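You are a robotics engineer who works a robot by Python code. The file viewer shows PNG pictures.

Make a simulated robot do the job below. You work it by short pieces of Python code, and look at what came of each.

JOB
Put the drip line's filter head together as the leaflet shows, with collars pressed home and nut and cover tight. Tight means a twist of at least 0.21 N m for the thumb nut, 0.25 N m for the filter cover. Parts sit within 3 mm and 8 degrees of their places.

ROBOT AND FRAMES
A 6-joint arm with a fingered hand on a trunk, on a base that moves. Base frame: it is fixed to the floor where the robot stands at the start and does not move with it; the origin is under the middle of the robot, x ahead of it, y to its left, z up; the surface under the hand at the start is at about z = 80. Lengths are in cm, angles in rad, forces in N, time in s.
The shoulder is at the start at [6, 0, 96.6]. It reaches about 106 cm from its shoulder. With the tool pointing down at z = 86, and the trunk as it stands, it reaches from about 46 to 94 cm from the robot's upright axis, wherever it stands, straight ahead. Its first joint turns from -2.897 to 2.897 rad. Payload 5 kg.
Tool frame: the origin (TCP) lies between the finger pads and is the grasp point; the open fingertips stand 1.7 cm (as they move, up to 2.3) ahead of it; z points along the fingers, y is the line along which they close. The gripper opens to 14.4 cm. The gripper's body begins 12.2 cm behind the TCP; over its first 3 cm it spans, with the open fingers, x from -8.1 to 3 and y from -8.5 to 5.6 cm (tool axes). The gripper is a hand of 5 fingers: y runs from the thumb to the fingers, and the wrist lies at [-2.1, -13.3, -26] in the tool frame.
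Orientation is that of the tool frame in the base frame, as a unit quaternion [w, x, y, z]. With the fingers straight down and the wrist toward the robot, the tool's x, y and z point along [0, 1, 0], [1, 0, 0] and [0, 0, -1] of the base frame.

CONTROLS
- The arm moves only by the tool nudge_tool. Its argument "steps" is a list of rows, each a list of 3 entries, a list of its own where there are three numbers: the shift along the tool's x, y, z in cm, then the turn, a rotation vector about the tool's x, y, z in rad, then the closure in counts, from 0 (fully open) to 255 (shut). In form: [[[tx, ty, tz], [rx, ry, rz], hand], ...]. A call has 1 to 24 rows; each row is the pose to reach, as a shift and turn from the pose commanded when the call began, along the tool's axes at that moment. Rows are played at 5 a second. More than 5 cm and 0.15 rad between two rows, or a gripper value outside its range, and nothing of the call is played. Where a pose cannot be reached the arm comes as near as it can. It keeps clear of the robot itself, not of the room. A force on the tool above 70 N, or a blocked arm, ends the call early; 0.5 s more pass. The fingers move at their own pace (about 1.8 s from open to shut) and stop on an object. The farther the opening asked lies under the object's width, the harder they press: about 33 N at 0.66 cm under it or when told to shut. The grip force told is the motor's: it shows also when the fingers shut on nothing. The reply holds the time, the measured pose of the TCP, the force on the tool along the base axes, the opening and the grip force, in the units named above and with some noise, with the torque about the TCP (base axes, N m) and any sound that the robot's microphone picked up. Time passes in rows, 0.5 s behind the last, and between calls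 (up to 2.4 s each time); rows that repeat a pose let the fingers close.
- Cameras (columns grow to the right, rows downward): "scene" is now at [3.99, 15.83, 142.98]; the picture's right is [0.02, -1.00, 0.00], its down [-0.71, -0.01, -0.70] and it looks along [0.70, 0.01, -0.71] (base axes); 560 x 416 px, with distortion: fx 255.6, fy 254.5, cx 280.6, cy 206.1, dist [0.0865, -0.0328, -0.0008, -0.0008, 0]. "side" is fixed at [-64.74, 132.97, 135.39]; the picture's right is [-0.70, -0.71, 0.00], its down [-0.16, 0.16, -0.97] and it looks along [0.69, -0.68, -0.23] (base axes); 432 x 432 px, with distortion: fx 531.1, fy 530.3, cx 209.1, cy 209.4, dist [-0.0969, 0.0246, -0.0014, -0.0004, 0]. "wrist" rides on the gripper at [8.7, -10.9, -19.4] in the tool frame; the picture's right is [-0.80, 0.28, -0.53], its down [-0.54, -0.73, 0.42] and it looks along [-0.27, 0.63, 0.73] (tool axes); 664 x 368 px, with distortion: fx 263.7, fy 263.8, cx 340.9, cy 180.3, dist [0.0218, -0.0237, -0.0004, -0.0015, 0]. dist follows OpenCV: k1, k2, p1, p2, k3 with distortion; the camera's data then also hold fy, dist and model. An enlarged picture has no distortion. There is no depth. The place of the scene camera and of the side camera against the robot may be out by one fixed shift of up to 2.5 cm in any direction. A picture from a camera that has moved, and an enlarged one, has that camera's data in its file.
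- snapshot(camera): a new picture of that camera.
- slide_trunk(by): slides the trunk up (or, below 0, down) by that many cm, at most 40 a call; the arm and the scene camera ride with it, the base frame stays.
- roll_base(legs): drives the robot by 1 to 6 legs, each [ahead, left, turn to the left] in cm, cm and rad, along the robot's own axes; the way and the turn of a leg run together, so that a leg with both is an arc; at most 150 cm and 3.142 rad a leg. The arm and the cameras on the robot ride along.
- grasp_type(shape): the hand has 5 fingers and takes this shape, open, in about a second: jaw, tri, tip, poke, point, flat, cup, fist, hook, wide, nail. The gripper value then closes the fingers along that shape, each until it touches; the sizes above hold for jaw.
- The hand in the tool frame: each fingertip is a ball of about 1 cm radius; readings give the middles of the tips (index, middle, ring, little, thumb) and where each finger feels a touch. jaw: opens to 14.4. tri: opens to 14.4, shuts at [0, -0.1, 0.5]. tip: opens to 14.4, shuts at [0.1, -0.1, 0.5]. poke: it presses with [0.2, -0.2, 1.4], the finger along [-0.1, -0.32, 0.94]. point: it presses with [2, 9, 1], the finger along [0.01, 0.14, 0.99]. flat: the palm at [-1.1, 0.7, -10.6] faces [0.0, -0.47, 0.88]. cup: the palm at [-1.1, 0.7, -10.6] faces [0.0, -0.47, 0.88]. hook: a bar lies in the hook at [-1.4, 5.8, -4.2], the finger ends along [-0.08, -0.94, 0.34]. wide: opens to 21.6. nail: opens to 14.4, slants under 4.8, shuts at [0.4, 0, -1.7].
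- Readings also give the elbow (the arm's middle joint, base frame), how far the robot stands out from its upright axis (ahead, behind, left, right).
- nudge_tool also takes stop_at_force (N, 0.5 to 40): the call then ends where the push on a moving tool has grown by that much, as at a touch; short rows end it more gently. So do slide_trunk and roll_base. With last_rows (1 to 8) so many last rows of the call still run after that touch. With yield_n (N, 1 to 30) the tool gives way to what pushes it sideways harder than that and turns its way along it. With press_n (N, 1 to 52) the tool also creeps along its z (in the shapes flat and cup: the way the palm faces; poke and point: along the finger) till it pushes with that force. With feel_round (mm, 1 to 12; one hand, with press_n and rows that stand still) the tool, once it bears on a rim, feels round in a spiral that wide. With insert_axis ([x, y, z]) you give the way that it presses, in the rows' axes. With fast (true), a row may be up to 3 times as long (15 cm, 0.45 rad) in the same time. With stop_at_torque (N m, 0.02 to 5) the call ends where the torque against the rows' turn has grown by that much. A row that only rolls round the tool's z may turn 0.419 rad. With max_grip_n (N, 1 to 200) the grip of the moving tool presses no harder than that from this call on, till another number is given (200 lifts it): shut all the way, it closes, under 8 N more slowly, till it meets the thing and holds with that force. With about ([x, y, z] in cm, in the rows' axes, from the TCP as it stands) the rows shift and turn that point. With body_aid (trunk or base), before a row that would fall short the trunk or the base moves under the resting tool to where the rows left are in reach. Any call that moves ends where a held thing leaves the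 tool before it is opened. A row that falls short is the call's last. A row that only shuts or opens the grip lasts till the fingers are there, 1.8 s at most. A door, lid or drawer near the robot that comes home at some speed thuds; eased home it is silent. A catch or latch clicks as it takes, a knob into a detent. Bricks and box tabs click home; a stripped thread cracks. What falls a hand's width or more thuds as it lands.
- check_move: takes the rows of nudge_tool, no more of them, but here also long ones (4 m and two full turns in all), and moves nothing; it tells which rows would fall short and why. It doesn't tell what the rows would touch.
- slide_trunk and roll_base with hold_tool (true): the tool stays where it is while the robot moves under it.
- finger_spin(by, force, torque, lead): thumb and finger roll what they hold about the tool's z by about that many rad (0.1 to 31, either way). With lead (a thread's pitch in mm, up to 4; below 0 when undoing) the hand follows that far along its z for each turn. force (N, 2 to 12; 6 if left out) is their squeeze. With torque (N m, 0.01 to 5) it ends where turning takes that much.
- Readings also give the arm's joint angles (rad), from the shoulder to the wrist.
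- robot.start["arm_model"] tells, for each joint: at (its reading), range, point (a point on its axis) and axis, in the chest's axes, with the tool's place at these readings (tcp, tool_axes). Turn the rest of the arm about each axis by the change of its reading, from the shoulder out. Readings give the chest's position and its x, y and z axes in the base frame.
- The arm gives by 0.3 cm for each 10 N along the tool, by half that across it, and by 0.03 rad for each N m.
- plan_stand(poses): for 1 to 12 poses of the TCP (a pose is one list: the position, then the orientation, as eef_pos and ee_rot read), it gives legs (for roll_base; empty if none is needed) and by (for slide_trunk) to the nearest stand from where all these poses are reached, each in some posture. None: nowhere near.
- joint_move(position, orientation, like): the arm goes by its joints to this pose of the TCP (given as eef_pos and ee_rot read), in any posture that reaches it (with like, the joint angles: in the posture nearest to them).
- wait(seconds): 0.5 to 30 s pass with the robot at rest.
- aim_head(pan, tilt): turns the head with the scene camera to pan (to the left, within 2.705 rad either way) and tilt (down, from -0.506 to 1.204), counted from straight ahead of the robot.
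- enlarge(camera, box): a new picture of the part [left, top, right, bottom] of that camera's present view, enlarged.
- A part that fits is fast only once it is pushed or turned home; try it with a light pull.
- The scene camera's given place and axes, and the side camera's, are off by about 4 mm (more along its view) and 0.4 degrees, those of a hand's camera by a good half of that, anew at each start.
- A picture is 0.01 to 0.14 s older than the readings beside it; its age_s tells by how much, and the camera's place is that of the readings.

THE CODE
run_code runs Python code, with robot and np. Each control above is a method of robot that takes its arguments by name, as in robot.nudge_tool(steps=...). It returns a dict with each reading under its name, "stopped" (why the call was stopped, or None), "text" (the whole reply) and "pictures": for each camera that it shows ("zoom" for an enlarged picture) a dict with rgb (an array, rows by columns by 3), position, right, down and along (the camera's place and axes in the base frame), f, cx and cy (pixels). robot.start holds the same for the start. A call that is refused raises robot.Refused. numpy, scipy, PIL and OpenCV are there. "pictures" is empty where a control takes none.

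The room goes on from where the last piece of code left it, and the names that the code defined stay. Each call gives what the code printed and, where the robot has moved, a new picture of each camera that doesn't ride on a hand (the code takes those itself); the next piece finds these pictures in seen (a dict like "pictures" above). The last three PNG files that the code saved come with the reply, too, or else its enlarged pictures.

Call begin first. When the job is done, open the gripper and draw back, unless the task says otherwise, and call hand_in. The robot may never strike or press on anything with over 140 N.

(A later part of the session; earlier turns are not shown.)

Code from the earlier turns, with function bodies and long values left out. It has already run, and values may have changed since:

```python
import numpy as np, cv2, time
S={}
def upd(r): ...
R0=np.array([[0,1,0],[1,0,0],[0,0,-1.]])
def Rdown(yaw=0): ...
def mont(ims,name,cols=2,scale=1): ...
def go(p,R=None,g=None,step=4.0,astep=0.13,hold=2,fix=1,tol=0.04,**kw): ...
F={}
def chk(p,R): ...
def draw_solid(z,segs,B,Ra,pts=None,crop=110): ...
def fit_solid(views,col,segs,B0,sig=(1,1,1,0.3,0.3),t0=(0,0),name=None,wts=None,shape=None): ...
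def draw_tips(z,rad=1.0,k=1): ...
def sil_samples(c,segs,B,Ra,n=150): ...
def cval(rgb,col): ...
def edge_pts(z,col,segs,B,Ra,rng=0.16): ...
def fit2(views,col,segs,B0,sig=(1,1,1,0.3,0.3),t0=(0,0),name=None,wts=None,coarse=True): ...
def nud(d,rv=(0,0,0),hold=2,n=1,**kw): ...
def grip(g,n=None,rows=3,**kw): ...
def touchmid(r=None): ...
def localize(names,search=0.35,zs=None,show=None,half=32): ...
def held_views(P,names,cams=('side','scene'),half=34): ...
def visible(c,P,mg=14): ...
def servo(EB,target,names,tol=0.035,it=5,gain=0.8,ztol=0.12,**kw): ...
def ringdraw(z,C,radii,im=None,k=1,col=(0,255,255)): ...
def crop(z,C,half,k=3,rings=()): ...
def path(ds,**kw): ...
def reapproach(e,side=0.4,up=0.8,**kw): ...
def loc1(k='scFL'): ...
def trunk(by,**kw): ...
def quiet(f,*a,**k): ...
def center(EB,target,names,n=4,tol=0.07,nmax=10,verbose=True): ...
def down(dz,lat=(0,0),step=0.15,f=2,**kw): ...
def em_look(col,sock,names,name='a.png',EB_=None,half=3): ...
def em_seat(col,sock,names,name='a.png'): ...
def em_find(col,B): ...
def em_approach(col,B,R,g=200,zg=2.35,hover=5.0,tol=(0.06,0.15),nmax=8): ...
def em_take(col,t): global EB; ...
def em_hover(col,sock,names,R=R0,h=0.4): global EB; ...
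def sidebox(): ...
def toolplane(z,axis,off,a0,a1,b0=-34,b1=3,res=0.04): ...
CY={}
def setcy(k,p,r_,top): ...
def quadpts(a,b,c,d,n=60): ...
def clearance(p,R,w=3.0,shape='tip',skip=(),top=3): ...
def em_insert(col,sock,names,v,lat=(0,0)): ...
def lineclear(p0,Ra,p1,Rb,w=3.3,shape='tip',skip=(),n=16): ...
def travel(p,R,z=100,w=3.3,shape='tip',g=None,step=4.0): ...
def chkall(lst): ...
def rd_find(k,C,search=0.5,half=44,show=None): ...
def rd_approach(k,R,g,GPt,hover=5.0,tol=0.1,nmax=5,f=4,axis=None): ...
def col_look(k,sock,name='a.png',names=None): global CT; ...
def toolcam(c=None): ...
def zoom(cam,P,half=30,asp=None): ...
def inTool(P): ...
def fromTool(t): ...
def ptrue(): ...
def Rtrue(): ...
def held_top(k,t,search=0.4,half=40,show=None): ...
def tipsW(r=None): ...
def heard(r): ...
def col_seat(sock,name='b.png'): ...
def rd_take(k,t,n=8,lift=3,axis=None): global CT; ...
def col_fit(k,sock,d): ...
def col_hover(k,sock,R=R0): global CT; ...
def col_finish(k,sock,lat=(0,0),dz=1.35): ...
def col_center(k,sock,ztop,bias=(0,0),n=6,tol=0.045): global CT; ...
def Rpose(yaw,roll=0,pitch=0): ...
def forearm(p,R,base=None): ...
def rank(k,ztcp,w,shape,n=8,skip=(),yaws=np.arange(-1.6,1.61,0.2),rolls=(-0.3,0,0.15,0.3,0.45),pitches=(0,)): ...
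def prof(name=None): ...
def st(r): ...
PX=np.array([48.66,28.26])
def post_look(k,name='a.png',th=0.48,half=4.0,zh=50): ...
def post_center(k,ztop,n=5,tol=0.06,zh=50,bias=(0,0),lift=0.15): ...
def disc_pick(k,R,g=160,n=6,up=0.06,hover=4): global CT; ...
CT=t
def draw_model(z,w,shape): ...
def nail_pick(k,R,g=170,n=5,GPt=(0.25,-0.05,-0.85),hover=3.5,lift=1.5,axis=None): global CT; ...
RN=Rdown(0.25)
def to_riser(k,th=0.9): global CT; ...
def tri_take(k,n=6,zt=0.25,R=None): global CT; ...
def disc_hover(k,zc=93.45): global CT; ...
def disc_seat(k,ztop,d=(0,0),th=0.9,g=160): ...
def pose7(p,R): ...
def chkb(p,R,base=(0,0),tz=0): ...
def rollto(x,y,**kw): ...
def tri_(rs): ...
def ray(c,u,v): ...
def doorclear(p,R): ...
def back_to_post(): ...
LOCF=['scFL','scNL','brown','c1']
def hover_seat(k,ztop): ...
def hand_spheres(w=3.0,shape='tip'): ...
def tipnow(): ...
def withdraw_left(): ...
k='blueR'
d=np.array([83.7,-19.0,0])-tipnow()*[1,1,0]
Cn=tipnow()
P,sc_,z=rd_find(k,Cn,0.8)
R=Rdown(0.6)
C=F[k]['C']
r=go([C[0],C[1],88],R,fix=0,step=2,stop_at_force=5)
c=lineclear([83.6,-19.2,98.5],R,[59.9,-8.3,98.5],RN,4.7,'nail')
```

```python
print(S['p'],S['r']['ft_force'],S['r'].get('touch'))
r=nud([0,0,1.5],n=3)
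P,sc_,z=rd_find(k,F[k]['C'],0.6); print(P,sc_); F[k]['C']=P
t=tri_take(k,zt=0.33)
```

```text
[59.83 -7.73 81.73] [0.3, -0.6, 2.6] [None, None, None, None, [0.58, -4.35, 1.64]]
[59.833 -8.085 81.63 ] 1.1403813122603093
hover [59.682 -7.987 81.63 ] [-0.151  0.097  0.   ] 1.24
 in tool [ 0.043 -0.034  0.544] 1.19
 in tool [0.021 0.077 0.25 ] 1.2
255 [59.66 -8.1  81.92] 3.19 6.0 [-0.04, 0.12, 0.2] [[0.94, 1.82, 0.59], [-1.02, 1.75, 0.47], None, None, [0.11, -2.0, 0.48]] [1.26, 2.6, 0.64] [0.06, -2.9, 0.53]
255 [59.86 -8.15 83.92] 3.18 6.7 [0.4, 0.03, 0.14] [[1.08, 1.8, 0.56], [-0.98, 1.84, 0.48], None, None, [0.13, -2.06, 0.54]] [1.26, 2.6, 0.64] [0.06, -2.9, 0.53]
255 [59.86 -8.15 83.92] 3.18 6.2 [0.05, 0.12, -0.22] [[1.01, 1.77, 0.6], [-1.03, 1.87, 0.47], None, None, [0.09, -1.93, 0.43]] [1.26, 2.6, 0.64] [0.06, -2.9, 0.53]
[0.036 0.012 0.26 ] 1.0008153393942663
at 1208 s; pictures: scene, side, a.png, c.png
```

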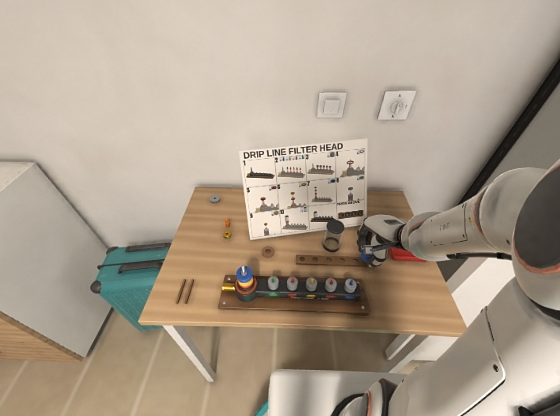

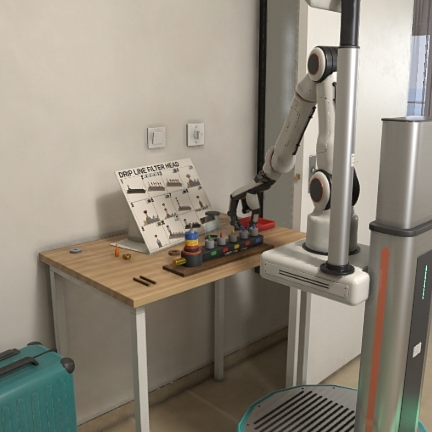

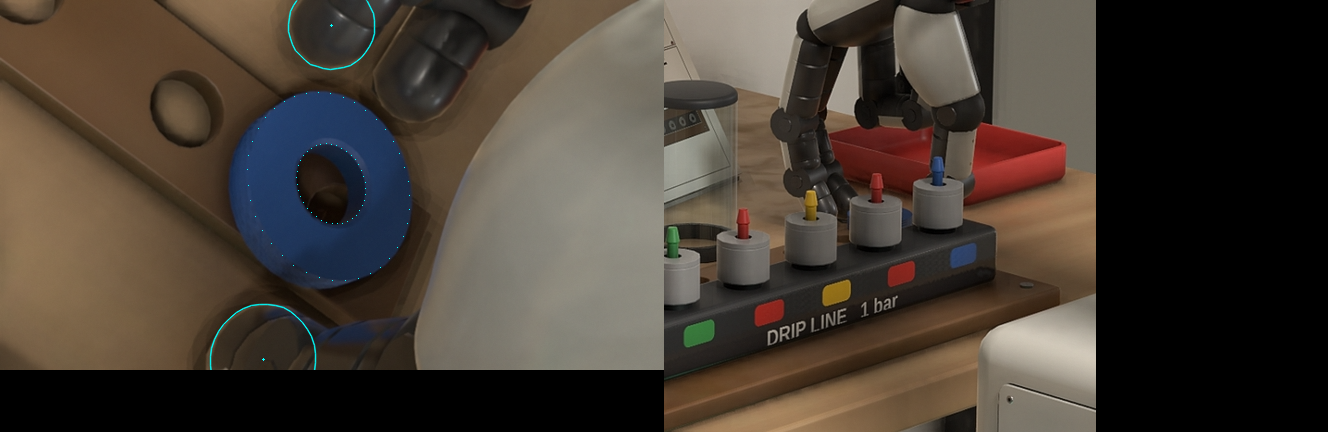

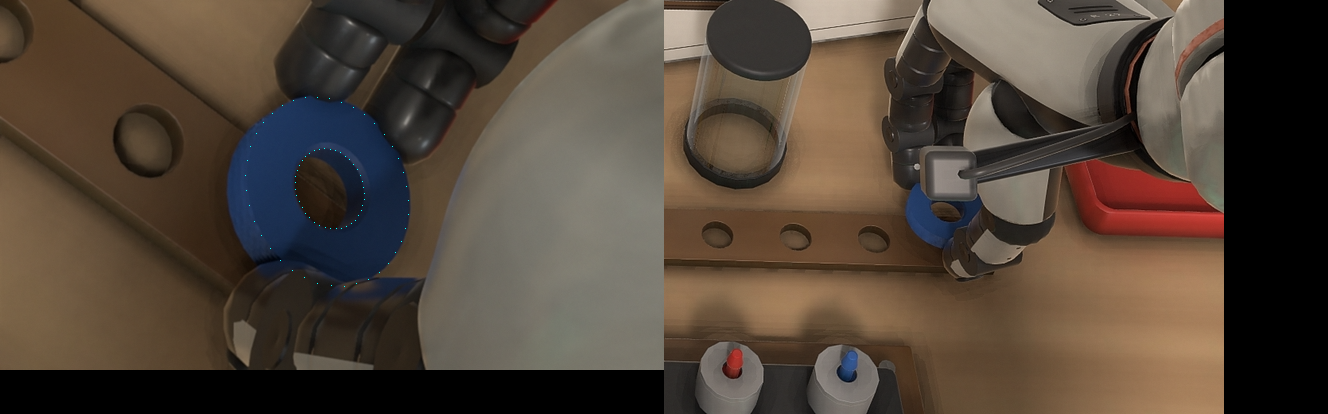

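```python
back_to_post()
hover_seat(k,92.2)
```

```text
[63.02 -9.95 98.94]
base [-0.08, 26.74, 0.003] None [52.65 14.76 98.92] []
255 [52.65 14.76 98.92] 3.35 5.7 None [[1.1, 1.86, 0.55], [-0.93, 1.71, 0.52], None, None, [0.09, -1.96, 0.44]] [1.26, 2.65, 0.58] [0.0, -2.89, 0.41]
255 [48.45 28.2  97.43] 3.32 5.7 [0.52, 0.34, 0.12] [[1.14, 1.73, 0.51], [-0.94, 1.71, 0.54], None, None, [0.21, -2.04, 0.5]] [1.26, 2.59, 0.56] [0.07, -2.93, 0.33]
[0.036 0.012 0.26 ] -> [0.11  0.018 0.26 ] 0.9915867789532353
e [0.145 0.048 0.011]
 err [-0.032 -0.086 -0.128] mean [-0.032 -0.086 -0.128] 0.9
 err [0.02  0.026 0.017] mean [0.01  0.013 0.008] 0.89
top [48.64  28.235 93.433] rel [-0.02  -0.025] in tool [0.07  0.026 0.26 ] 0.91 F [-0.3, 0.9, -0.4]
(array([48.64 , 28.235, 93.433]), array([0.01 , 0.013, 0.008]))
[48.67 28.29 92.34] [-0.1, 1.1, 0.5] [[1.05, 1.77, 0.52], [-0.93, 1.78, 0.53], None, None, [0.15, -1.94, 0.37]] []
top [48.774 28.262 91.914] rel [0.114 0.002] in tool [0.06  0.078 0.26 ] 0.79 F [0.41, -0.27, 0.02]
[]
seated (array([48.671, 28.338, 92.2  ]), 1, np.float64(0.9625470680852048))
True
at 1229 s; pictures: scene, side, a.png, b.png
```

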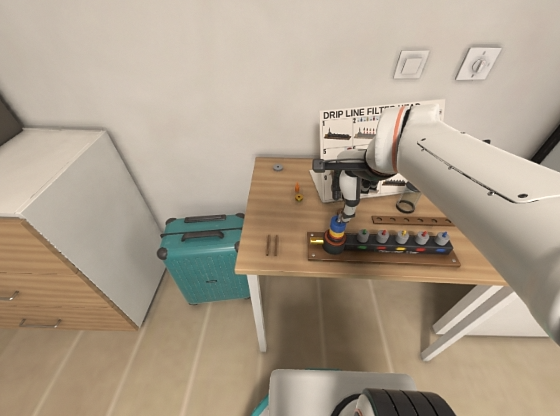

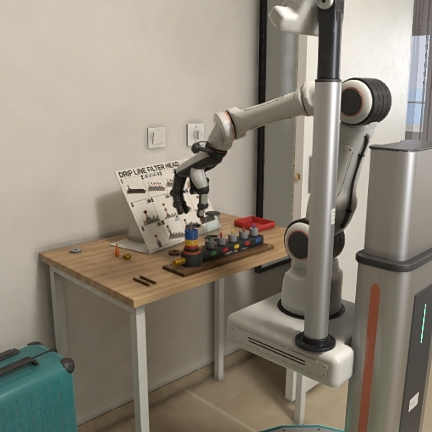

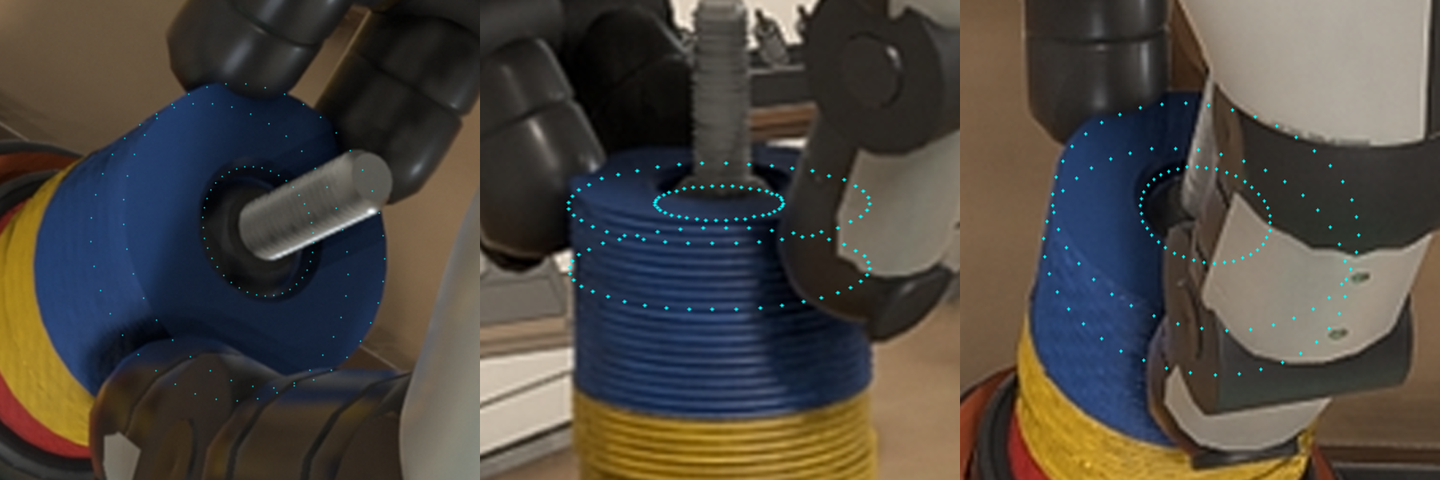

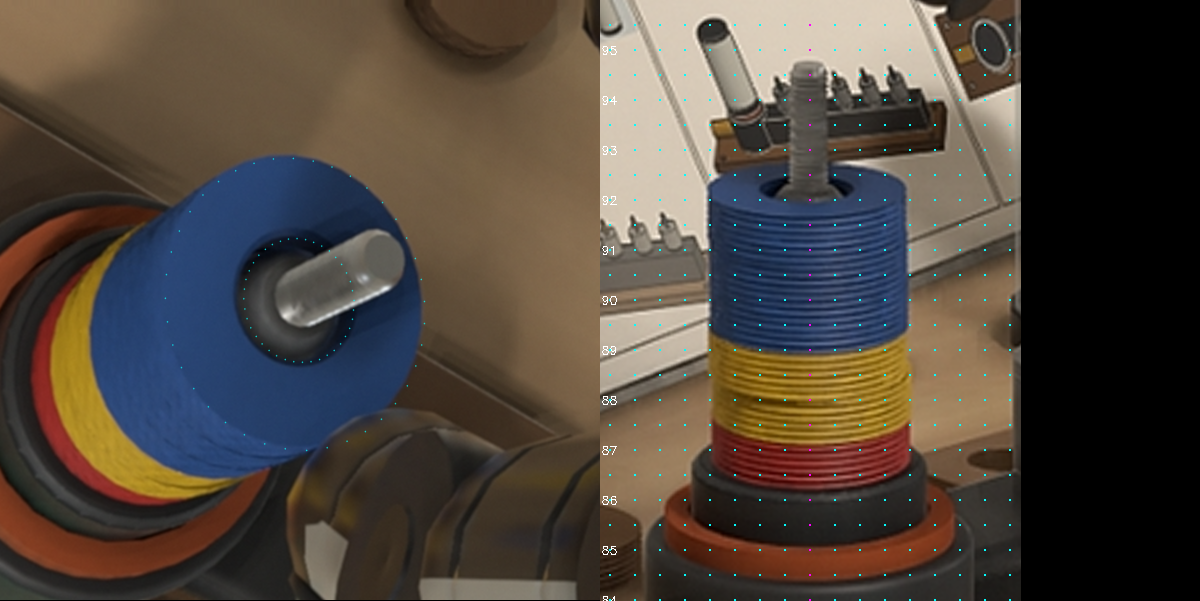

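```python
k='plate'; P=F[k]['C']
for yw in (-0.4,-0.6,-0.7,-0.8,-0.9,-1.0,-1.2):
    for pit in (0,):
        R=Rpose(yw,0,pit)
        print(yw,[clearance([P[0],P[1],z_],R,5,'nail',skip=(k,),top=2) for z_ in (79.4,84)],forearm([P[0],P[1],79.4],R),chk([P[0],P[1],79.4],R)[:60].split('\n')[0])
```

```text
-0.4 [[('wall', 0.6), ('leaf', 6.6)], [('wall', 0.6), ('leaf', 8.8)]] 12.7 every row is in reach
-0.6 [[('wall', 1.1), ('leaf', 6.6)], [('wall', 1.1), ('leaf', 9.2)]] 14.8 every row is in reach
-0.7 [[('wall', 1.5), ('leaf', 6.8)], [('wall', 1.5), ('leaf', 9.1)]] 15.7 every row is in reach
-0.8 [[('wall', 1.9), ('leaf', 7.1)], [('wall', 1.9), ('leaf', 9.0)]] 16.5 every row is in reach
-0.9 [[('wall', 2.4), ('leaf', 7.0)], [('wall', 2.4), ('leaf', 8.8)]] 17.1 would fall short: row 1 (row 1: the arm is stretched; short 
-1.0 [[('wall', 2.9), ('leaf', 7.1)], [('wall', 2.9), ('leaf', 8.6)]] 17.6 would fall short: row 1 (row 1: the arm is stretched; short 
-1.2 [[('wall', 2.7), ('emO_t', 7.3)], [('wall', 2.7), ('leaf', 8.6)]] 18.2 would fall short: row 1 (row 1: the arm is stretched; short 
at 1229 s; pictures: scene, side
```

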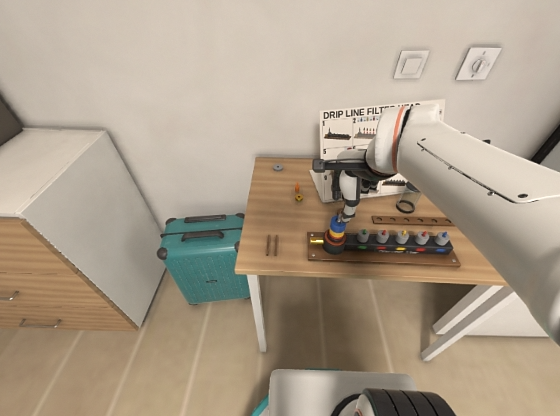

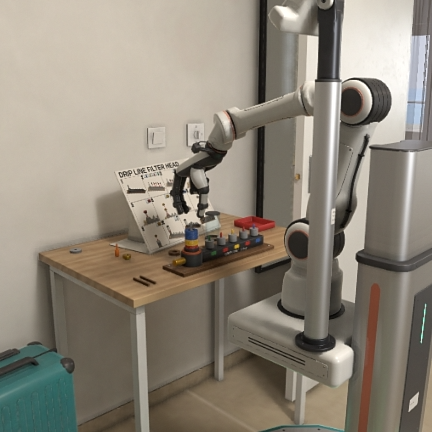

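```python
r=go([52,40,101],Rdown(-0.3),fix=0,step=2.5)
r=rollto(7,26.5)
r=upd(robot.grasp_type(shape='nail')); r=grip(163,rows=10); r=grip(170,rows=5); st(r)
R=Rdown(-1.0); C=F[k]['C']
print(chk([C[0],C[1],79.4],R)[:60],chk([C[0],C[1],86],R)[:60])
way=[([76,49,93],Rdown(-0.9)),([C[0]-0.5,C[1],86],R)]
p0,R_=S['p'],S['R']
for p,Rw in way: print(lineclear(p0,R_,p,Rw,5,'nail'),forearm(p,Rw)); p0,R_=np.array(p),Rw
r=go(*way[0],fix=0,step=3,hold=0); r=go(*way[1],fix=0,step=2,stop_at_force=5)
t=nail_pick(k,R)
```

```text
base [6.66, 26.22, 0.002] None [ 59.25  39.68 100.93] []
170 [ 59.25  39.68 100.95] 4.5 0.1 [-0.06, -0.17, 0.09] None [0.18, 3.32, -1.63] [0.19, -3.46, -1.77]
every row is in reach
fingertips at the last pose, as now be every row is in reach
fingertips at the last pose, as now be
('leaf', 9.0) 27.5
('wall', 3.4) 18.4
hover [87.781 45.673 80.931] [ 0.157 -0.058  0.   ] 1.55
 in tool [ 0.233 -0.013 -0.881] 1.44
STOPPED stopped in row 10: the force on the tool changed by as much as was asked; the commanded pose now lies on the row's line, as far along as the tool got
170 [87.67 45.43 79.39] 4.54 0.1 [-0.06, 0.1, 1.72] [[0.75, 2.84, -0.47], None, None, None, None] [0.18, 3.32, -1.63] [0.19, -3.46, -1.77]
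[ 0.192 -0.149 -1.493]
255 [87.73 45.42 79.38] 3.51 5.2 [0.0, 0.35, 1.84] [[0.36, 1.93, -1.32], None, None, None, [0.36, -2.05, -1.39]] [0.33, 2.74, -1.67] [0.26, -2.75, -1.77]
255 [87.73 45.41 79.38] 3.51 5.3 [0.04, 0.48, 2.85] [[0.29, 2.0, -1.19], None, None, None, [0.42, -2.05, -1.41]] [0.33, 2.74, -1.67] [0.26, -2.75, -1.77]
255 [87.73 45.49 80.84] 3.29 4.8 [-0.48, 0.33, -0.4] [[0.35, 1.94, -1.34], None, None, None, [-0.02, -1.91, -0.82]] [0.34, 2.51, -1.59] [0.24, -2.75, -1.81]
255 [87.73 45.49 80.83] 3.29 5.0 [0.04, 0.02, -0.29] [[0.27, 1.88, -1.27], None, None, None, [-0.06, -1.87, -0.8]] [0.34, 2.51, -1.59] [0.24, -2.75, -1.81]
[ 0.465 -0.233 -1.523] 0.8935699305773355
at 1262 s; pictures: scene, side, a.png, c.png
```

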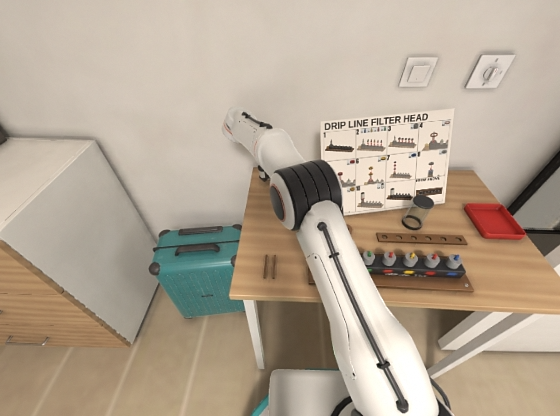

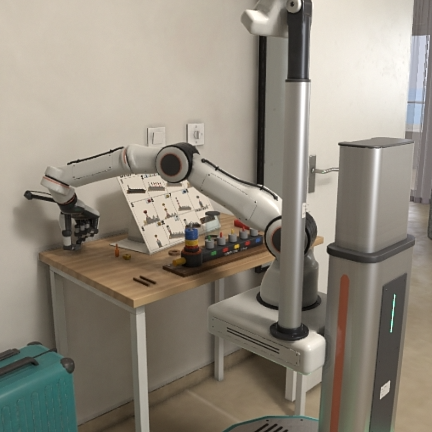

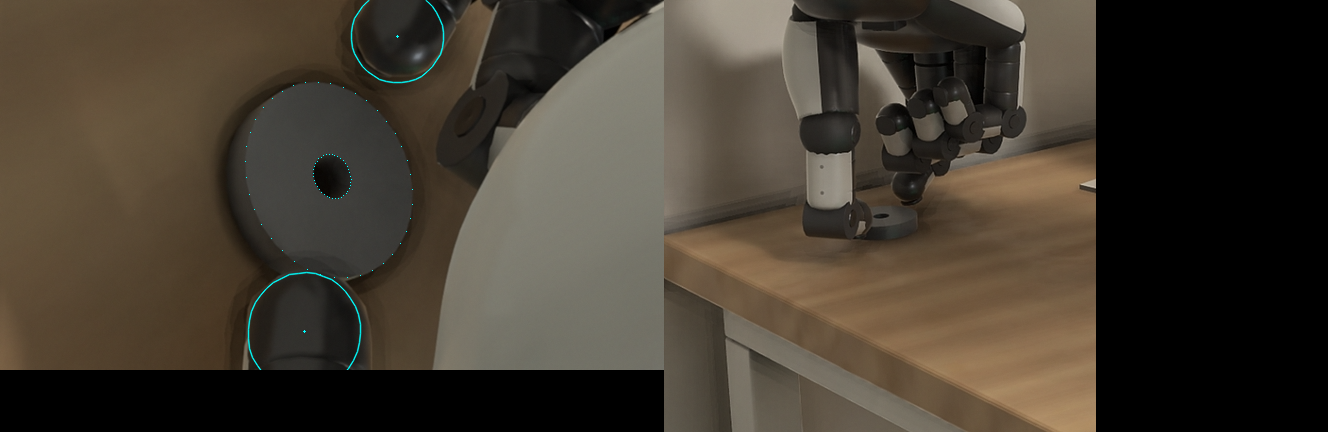

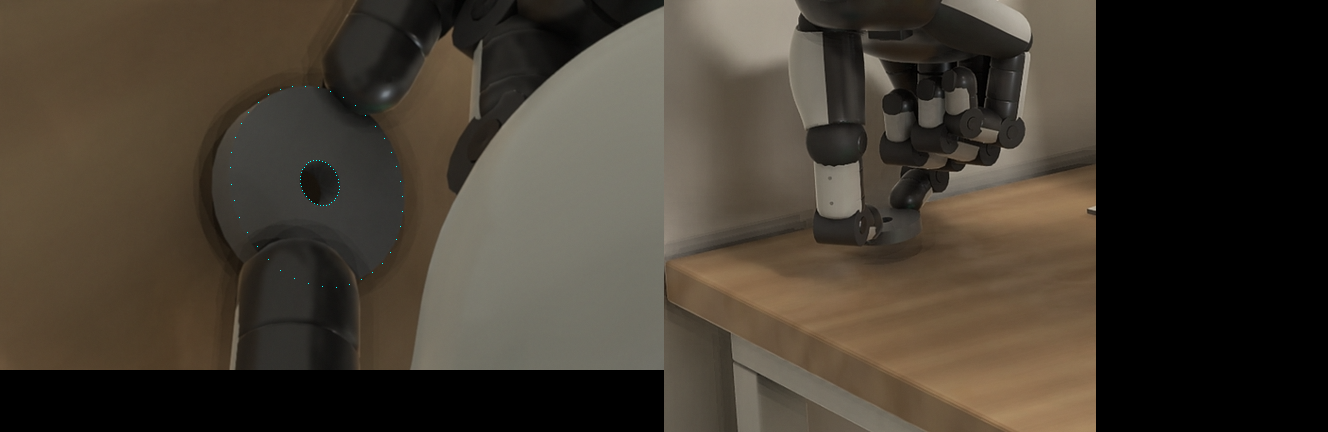

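```python
Pp=fromTool(CT)
z1=crop(zoom('side',Pp,36),Pp,4); 
r=down(1.7,f=1.5,step=0.1); st(r)
r=grip(168,rows=4); r=nud([0,0,1.0],n=3)
P,sc_,z=rd_find(k,F[k]['C'],0.9); print(P,sc_); F[k]['C']=P
mont([z1,dict(rgb=ringdraw(z,P,F[k]['radii'])),crop(zoom('side',P,36),P,4)],'a.png',3)
```

```text
STOPPED stopped in row 13: the force on the tool changed by as much as was asked; the commanded pose now lies on the row's line, as far along as the tool got
255 [87.64 45.52 79.69] 3.31 5.4 None [[0.24, 1.9, -1.23], None, None, None, [0.07, -1.9, -0.92]] [0.34, 2.51, -1.59] [0.24, -2.75, -1.81]
[87.676 45.495 80.931] 1.3749635975457022
at 1268 s; pictures: scene, side, a.png
```

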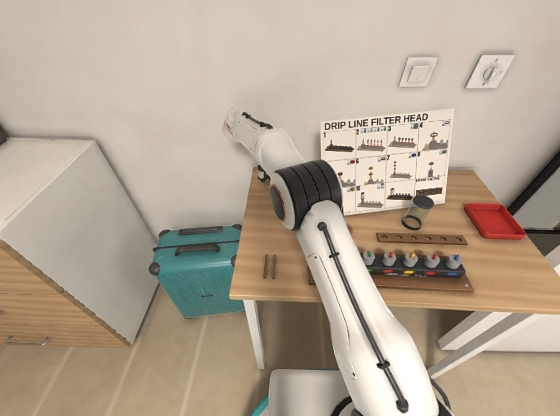

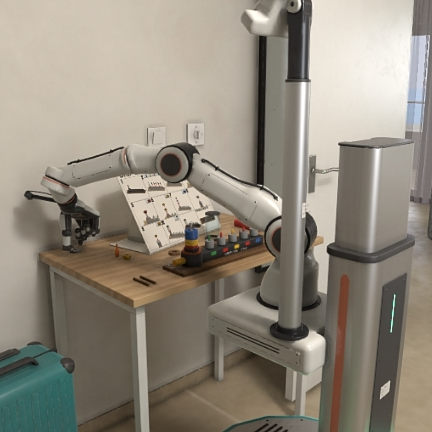

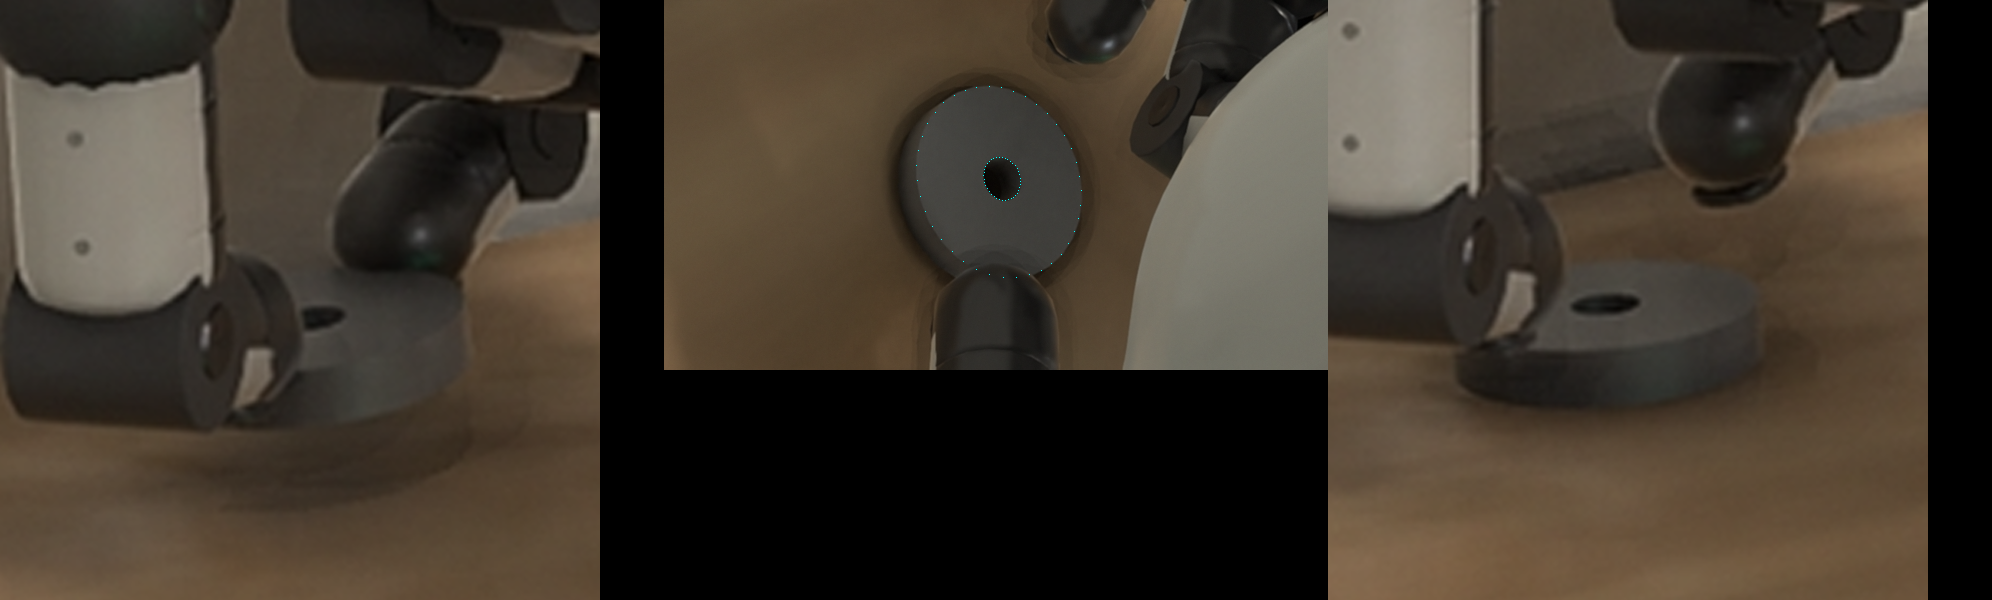

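```python
R=Rpose(-1.0,0,0.035)
r=grip(170,rows=5)
t=nail_pick(k,R,n=6,hover=2.5,GPt=(0.3,-0.1,-0.85))
Pp=fromTool(CT); mont([crop(zoom('side',Pp,36),Pp,4)],'b.png',1)
```

```text
hover [87.91  45.69  80.931] [0.234 0.195 0.   ] 1.47
 in tool [ 0.458 -0.149 -0.871] 1.41
 in tool [ 0.182 -0.135 -0.76 ] 1.39
 in tool [ 0.348 -0.218 -0.941] 1.35
 in tool [ 0.296 -0.151 -0.836] 1.36
STOPPED stopped in row 10: the force on the tool changed by as much as was asked; the commanded pose now lies on the row's line, as far along as the tool got
170 [87.8  45.47 79.42] 4.58 0.0 [-0.07, 0.52, 1.83] [None, None, None, None, [0.1, -3.25, -0.7]] [0.21, 3.42, -1.6] [0.24, -3.51, -1.84]
[ 0.206 -0.044 -1.522]
255 [87.79 45.51 79.39] 3.42 6.1 [0.06, 0.04, 2.39] [[0.15, 1.86, -1.44], None, None, None, [0.39, -1.95, -1.34]] [0.3, 2.72, -1.6] [0.34, -2.82, -1.88]
255 [87.79 45.49 79.38] 3.42 6.2 [-0.75, -0.3, 2.61] [[0.37, 2.0, -1.37], None, None, None, [0.26, -2.14, -1.48]] [0.3, 2.72, -1.6] [0.34, -2.82, -1.88]
255 [87.71 45.45 80.84] 3.42 6.2 [-0.31, 0.15, -0.03] [[0.18, 1.94, -1.31], None, None, None, [0.41, -1.9, -1.52]] [0.3, 2.72, -1.6] [0.34, -2.82, -1.88]
255 [87.72 45.46 80.83] 3.42 5.9 [0.05, 0.04, -0.28] [[0.18, 1.89, -1.33], None, None, None, [0.39, -1.98, -1.49]] [0.3, 2.72, -1.6] [0.34, -2.82, -1.88]
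[ 0.288 -0.062 -1.538] 0.9571912386531956
at 1285 s; pictures: scene, side, a.png, c.png, b.png
```

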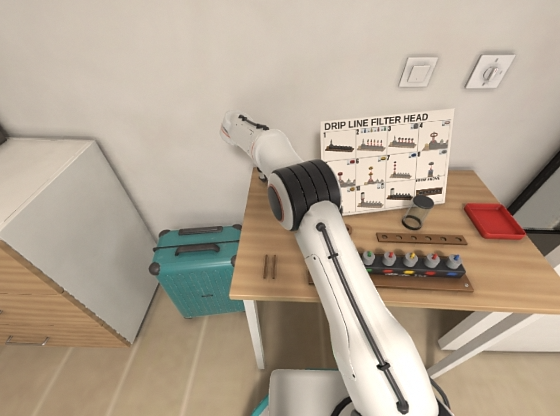

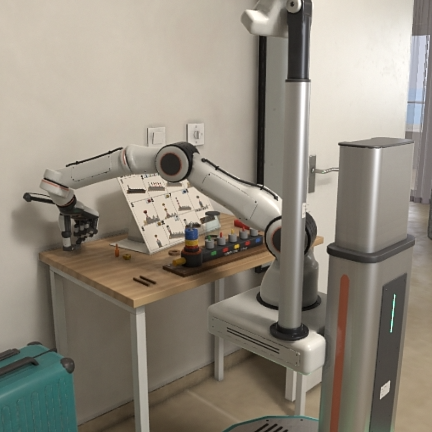

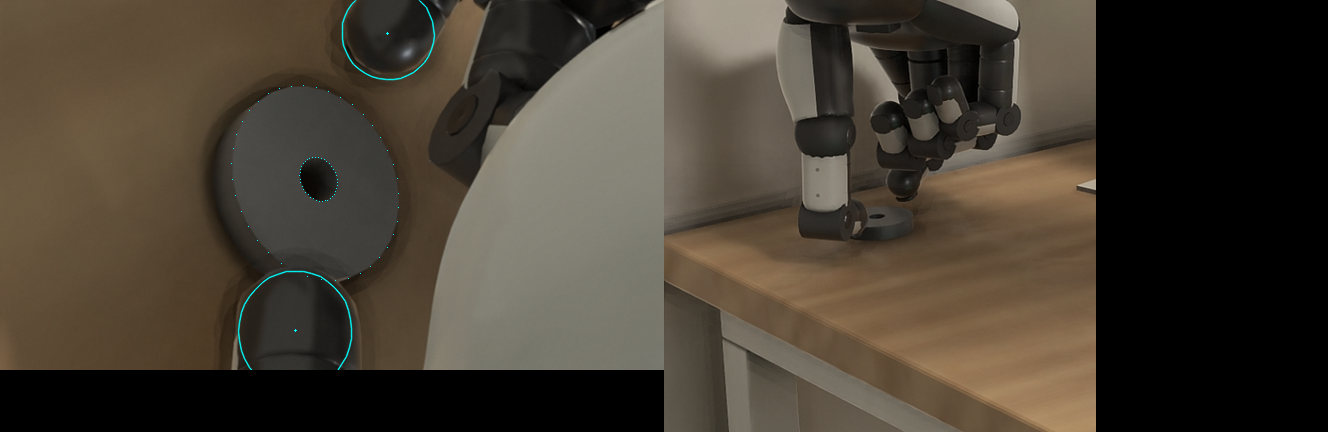

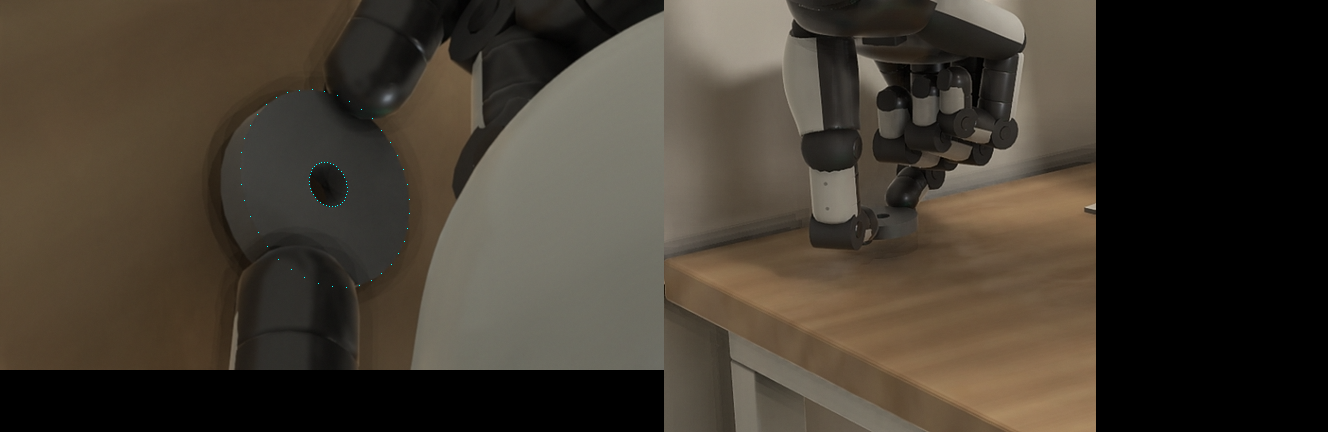

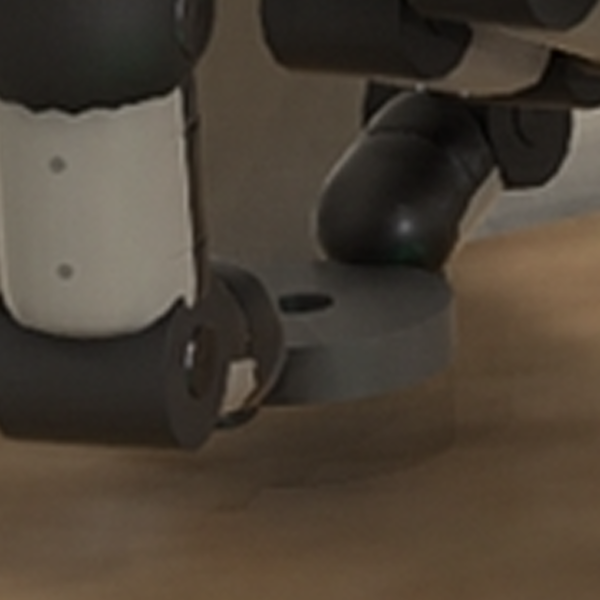

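```python
r=upd(robot.wait(seconds=5)); st(r)
t,sc_,z,P=held_top(k,CT,half=44); print(t,sc_)
CY.pop(k,None)
Ra=Rpose(-0.8,0,0.035)
print(lineclear(S['p'],S['R'],[76,50,82],Ra,4.5,'nail'),lineclear([76,50,82],Ra,[62,47,82],Rpose(-0.3,0,0.035),4.5,'nail'))
r=go([76,50,82],Ra,fix=0,step=1.8,stop_at_force=5); st(r)
t,sc_,z,P=held_top(k,CT,half=44); print(t,sc_)
mont([dict(rgb=ringdraw(z,P,F[k]['radii'])),crop(zoom('side',P,36),P,4)],'a.png',2)
```

```text
255 [87.72 45.46 80.83] 3.42 6.2 [0.1, -0.05, -0.13] [[0.22, 1.91, -1.36], None, None, None, [0.41, -1.88, -1.47]] [0.3, 2.72, -1.6] [0.34, -2.82, -1.88]
[ 0.288 -0.063 -1.538] 0.9533871659158242
('wall', 3.1) ('strip_0_15', 3.2)
255 [76.15 50.   81.82] 3.41 6.1 [-0.04, -0.14, 0.23] [[0.23, 1.85, -1.28], None, None, None, [0.38, -1.96, -1.55]] [0.3, 2.72, -1.6] [0.34, -2.82, -1.88]
[ 0.292 -0.068 -1.538] 1.0675451940539396
at 1296 s; pictures: scene, side, a.png
```

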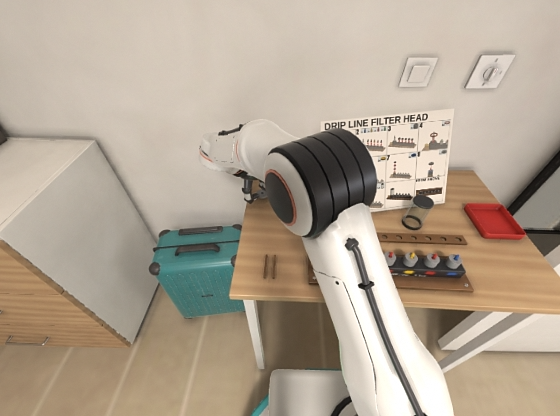

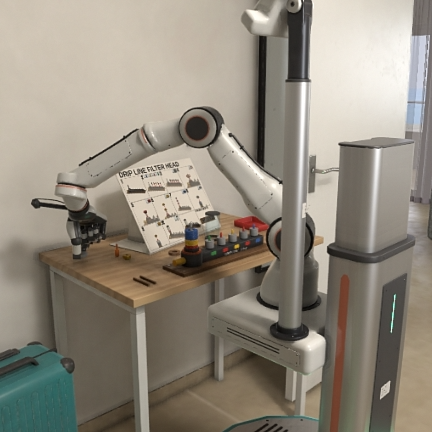

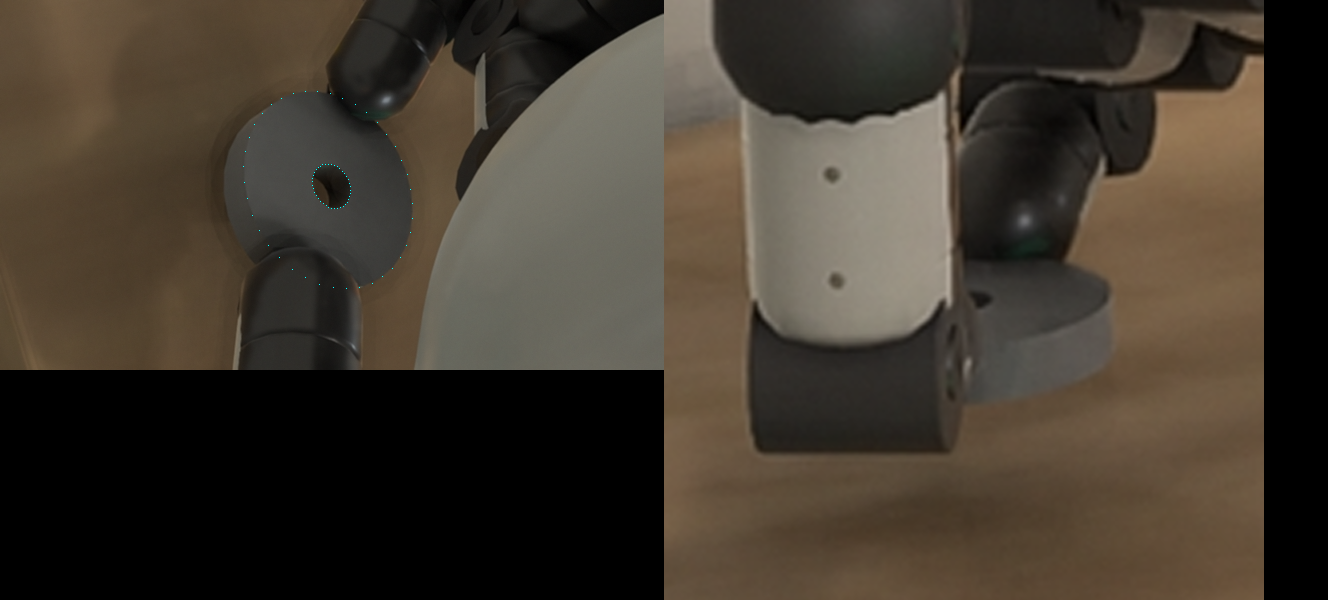

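```python
RN0=RN.copy(); RN=Rpose(0.25,0,0.035)
r=go([73,49,90],Rpose(-0.6,0,0.035),fix=0,step=2.2,hold=0)
r=go([59,45,98.5],Rpose(-0.2,0,0.035),fix=0,step=2.2,hold=0); st(r)
assert r.get('touch') and r['touch'][0] and r['touch'][4]
sc=to_riser(k,th=0.84); RN=RN0
if sc>0.8: t=tri_take(k,zt=0.33)
```

```text
255 [59.07 45.   98.41] 3.41 6.0 None [[0.25, 1.9, -1.29], None, None, None, [0.4, -2.02, -1.41]] [0.28, 2.65, -1.68] [0.34, -2.82, -1.88]
path ('rod', 5.8)
255 [59.69 -7.84 80.81] 3.13 6.1 [0.25, 0.19, -0.45] [[-0.01, 1.84, -0.69], None, None, None, [-0.21, -1.85, -0.63]] [0.28, 2.65, -1.68] [0.22, -2.7, -1.76]
STOPPED stopped in row 5: the force on the tool changed by as much as was asked; the commanded pose now lies on the row's line, as far along as the tool got
255 [59.76 -7.86 80.63] 3.14 5.2 None [[-0.06, 1.87, -0.66], None, None, None, [-0.09, -1.87, -0.73]] [0.28, 2.65, -1.68] [0.22, -2.7, -1.76]
on strip [59.534 -7.47  81.57 ] 1.7776957035565355
hover [59.655 -7.61  81.57 ] [ 0.121 -0.14   0.   ] 1.6
 in tool [0.094 0.157 0.364] 1.72
 in tool [-0.001 -0.07   0.163] 1.77
 in tool [ 0.016 -0.055  0.178] 1.79
 in tool [-0.121  0.054  0.313] 1.73
255 [59.62 -7.61 81.79] 3.19 5.7 [0.21, 0.2, 0.33] [[0.97, 1.82, 0.7], [-0.96, 1.74, 0.56], None, None, [0.18, -2.0, 0.39]] [1.15, 2.53, 0.5] [0.09, -2.95, 0.4]
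255 [59.54 -7.54 83.79] 3.24 6.2 [-0.26, 0.26, 0.02] [[0.78, 1.76, 0.43], [-0.98, 1.65, 0.68], None, None, [0.24, -1.99, 0.45]] [1.15, 2.53, 0.5] [0.09, -2.95, 0.4]
255 [59.54 -7.54 83.77] 3.24 5.8 [-0.11, 0.19, -0.04] [[0.84, 1.78, 0.47], [-1.01, 1.78, 0.55], None, None, [0.23, -1.97, 0.35]] [1.15, 2.53, 0.5] [0.09, -2.95, 0.4]
[-0.051 -0.027  0.245] 1.3571387288273509
at 1330 s; pictures: scene, side, b.png, a.png, c.png
```

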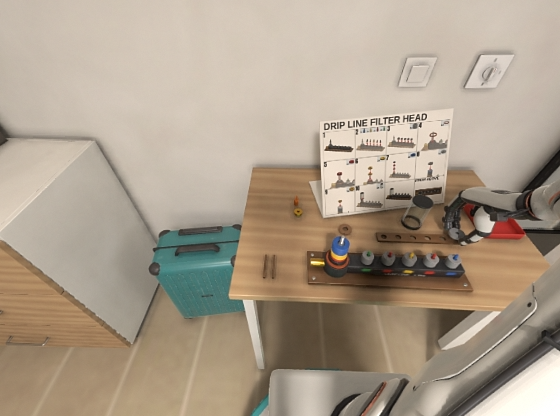

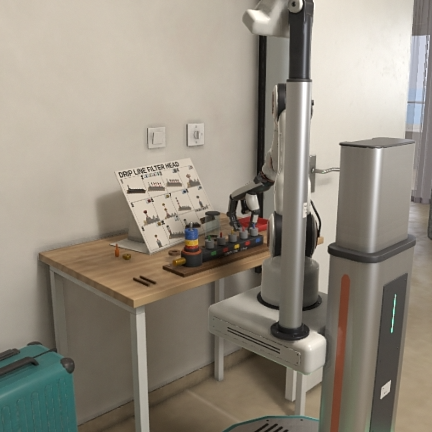

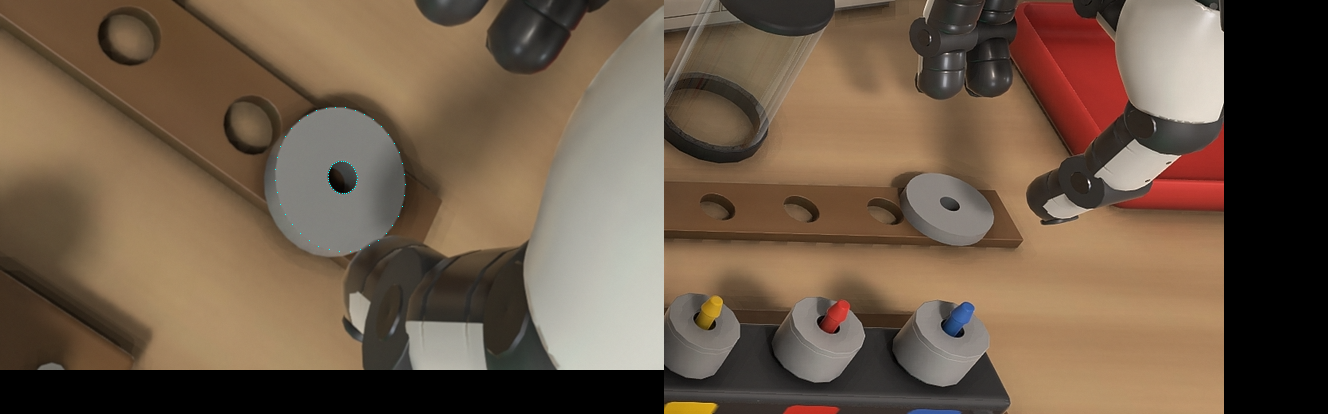

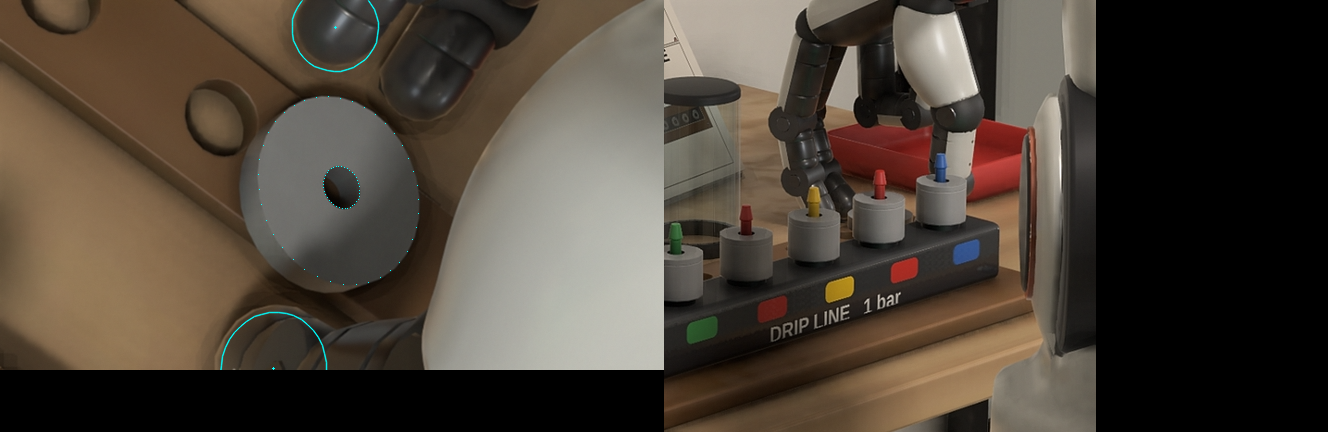

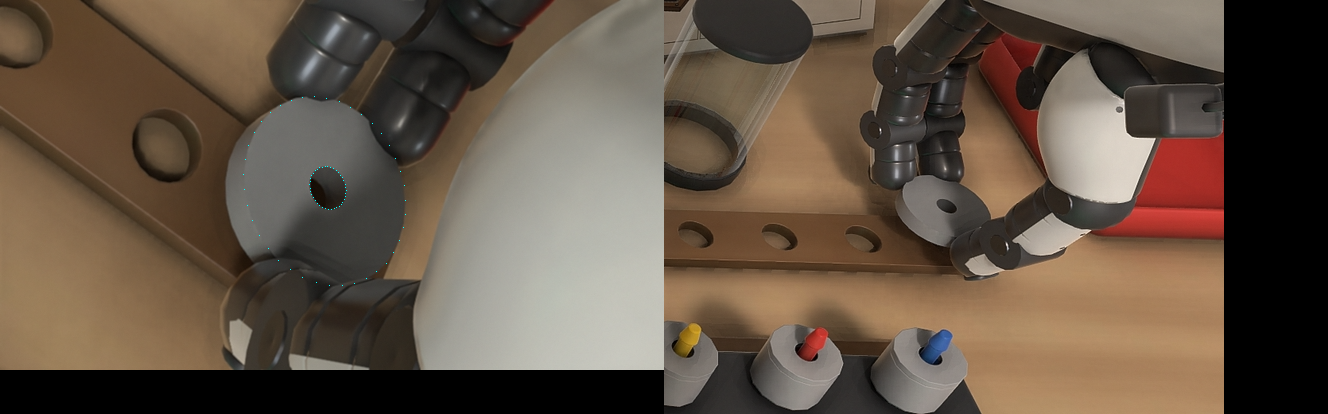

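```python
r=go([*S['p'][:2],95],fix=0,step=2.5,hold=0); r=go([59,10,99],R0,fix=0,step=2.5)
r=rollto(0,26.3); st(r)
r=go(np.array([*PX,97.2])-R0@CT,R0,fix=0,step=2.5); st(r)
t,sc_,z,P=held_top(k,CT,half=44); print(CT,'->',t,sc_); CT=t
quiet(localize,LOCF); e=np.array([*PX,97.2])-(ptrue()+Rtrue()@CT); print('e',e)
r=nud([e[0]*0.7,e[1]*0.7,e[2]-1.0],n=2)
e,d=post_center(k,96.05,zh=44,tol=0.05,n=5); top,t=post_look(k,th=0.84,half=3.0,zh=44)
```

```text
base [0.14, 26.32, 0.0] None [52.69  9.61 99.02] []
255 [52.69  9.61 99.02] 3.24 5.8 None [[0.88, 1.79, 0.51], [-0.94, 1.72, 0.68], None, None, [0.17, -2.03, 0.33]] [1.3, 2.58, 0.45] [0.09, -2.95, 0.4]
255 [48.5 28.4 97.4] 3.24 5.9 [0.09, 0.3, 0.07] [[0.81, 1.82, 0.49], [-1.0, 1.68, 0.63], None, None, [0.19, -2.03, 0.4]] [1.3, 2.58, 0.45] [0.09, -2.95, 0.4]
[-0.051 -0.027  0.245] -> [-0.029 -0.033  0.245] 1.0715698252798274
e [ 0.196 -0.198  0.045]
 err [-0.067  0.046 -0.103] mean [-0.067  0.046 -0.103] 1.07
 err [ 0.099  0.049 -0.156] mean [ 0.049  0.025 -0.078] 1.08
 err [-0.027  0.016  0.001] mean [-0.009  0.005  0.   ] 1.08
top [48.686 28.244 96.049] rel [ 0.026 -0.016] in tool [-0.029 -0.034  0.245] 1.08 F [-0.4, 0.7, -0.1]
at 1339 s; pictures: scene, side, a.png
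```

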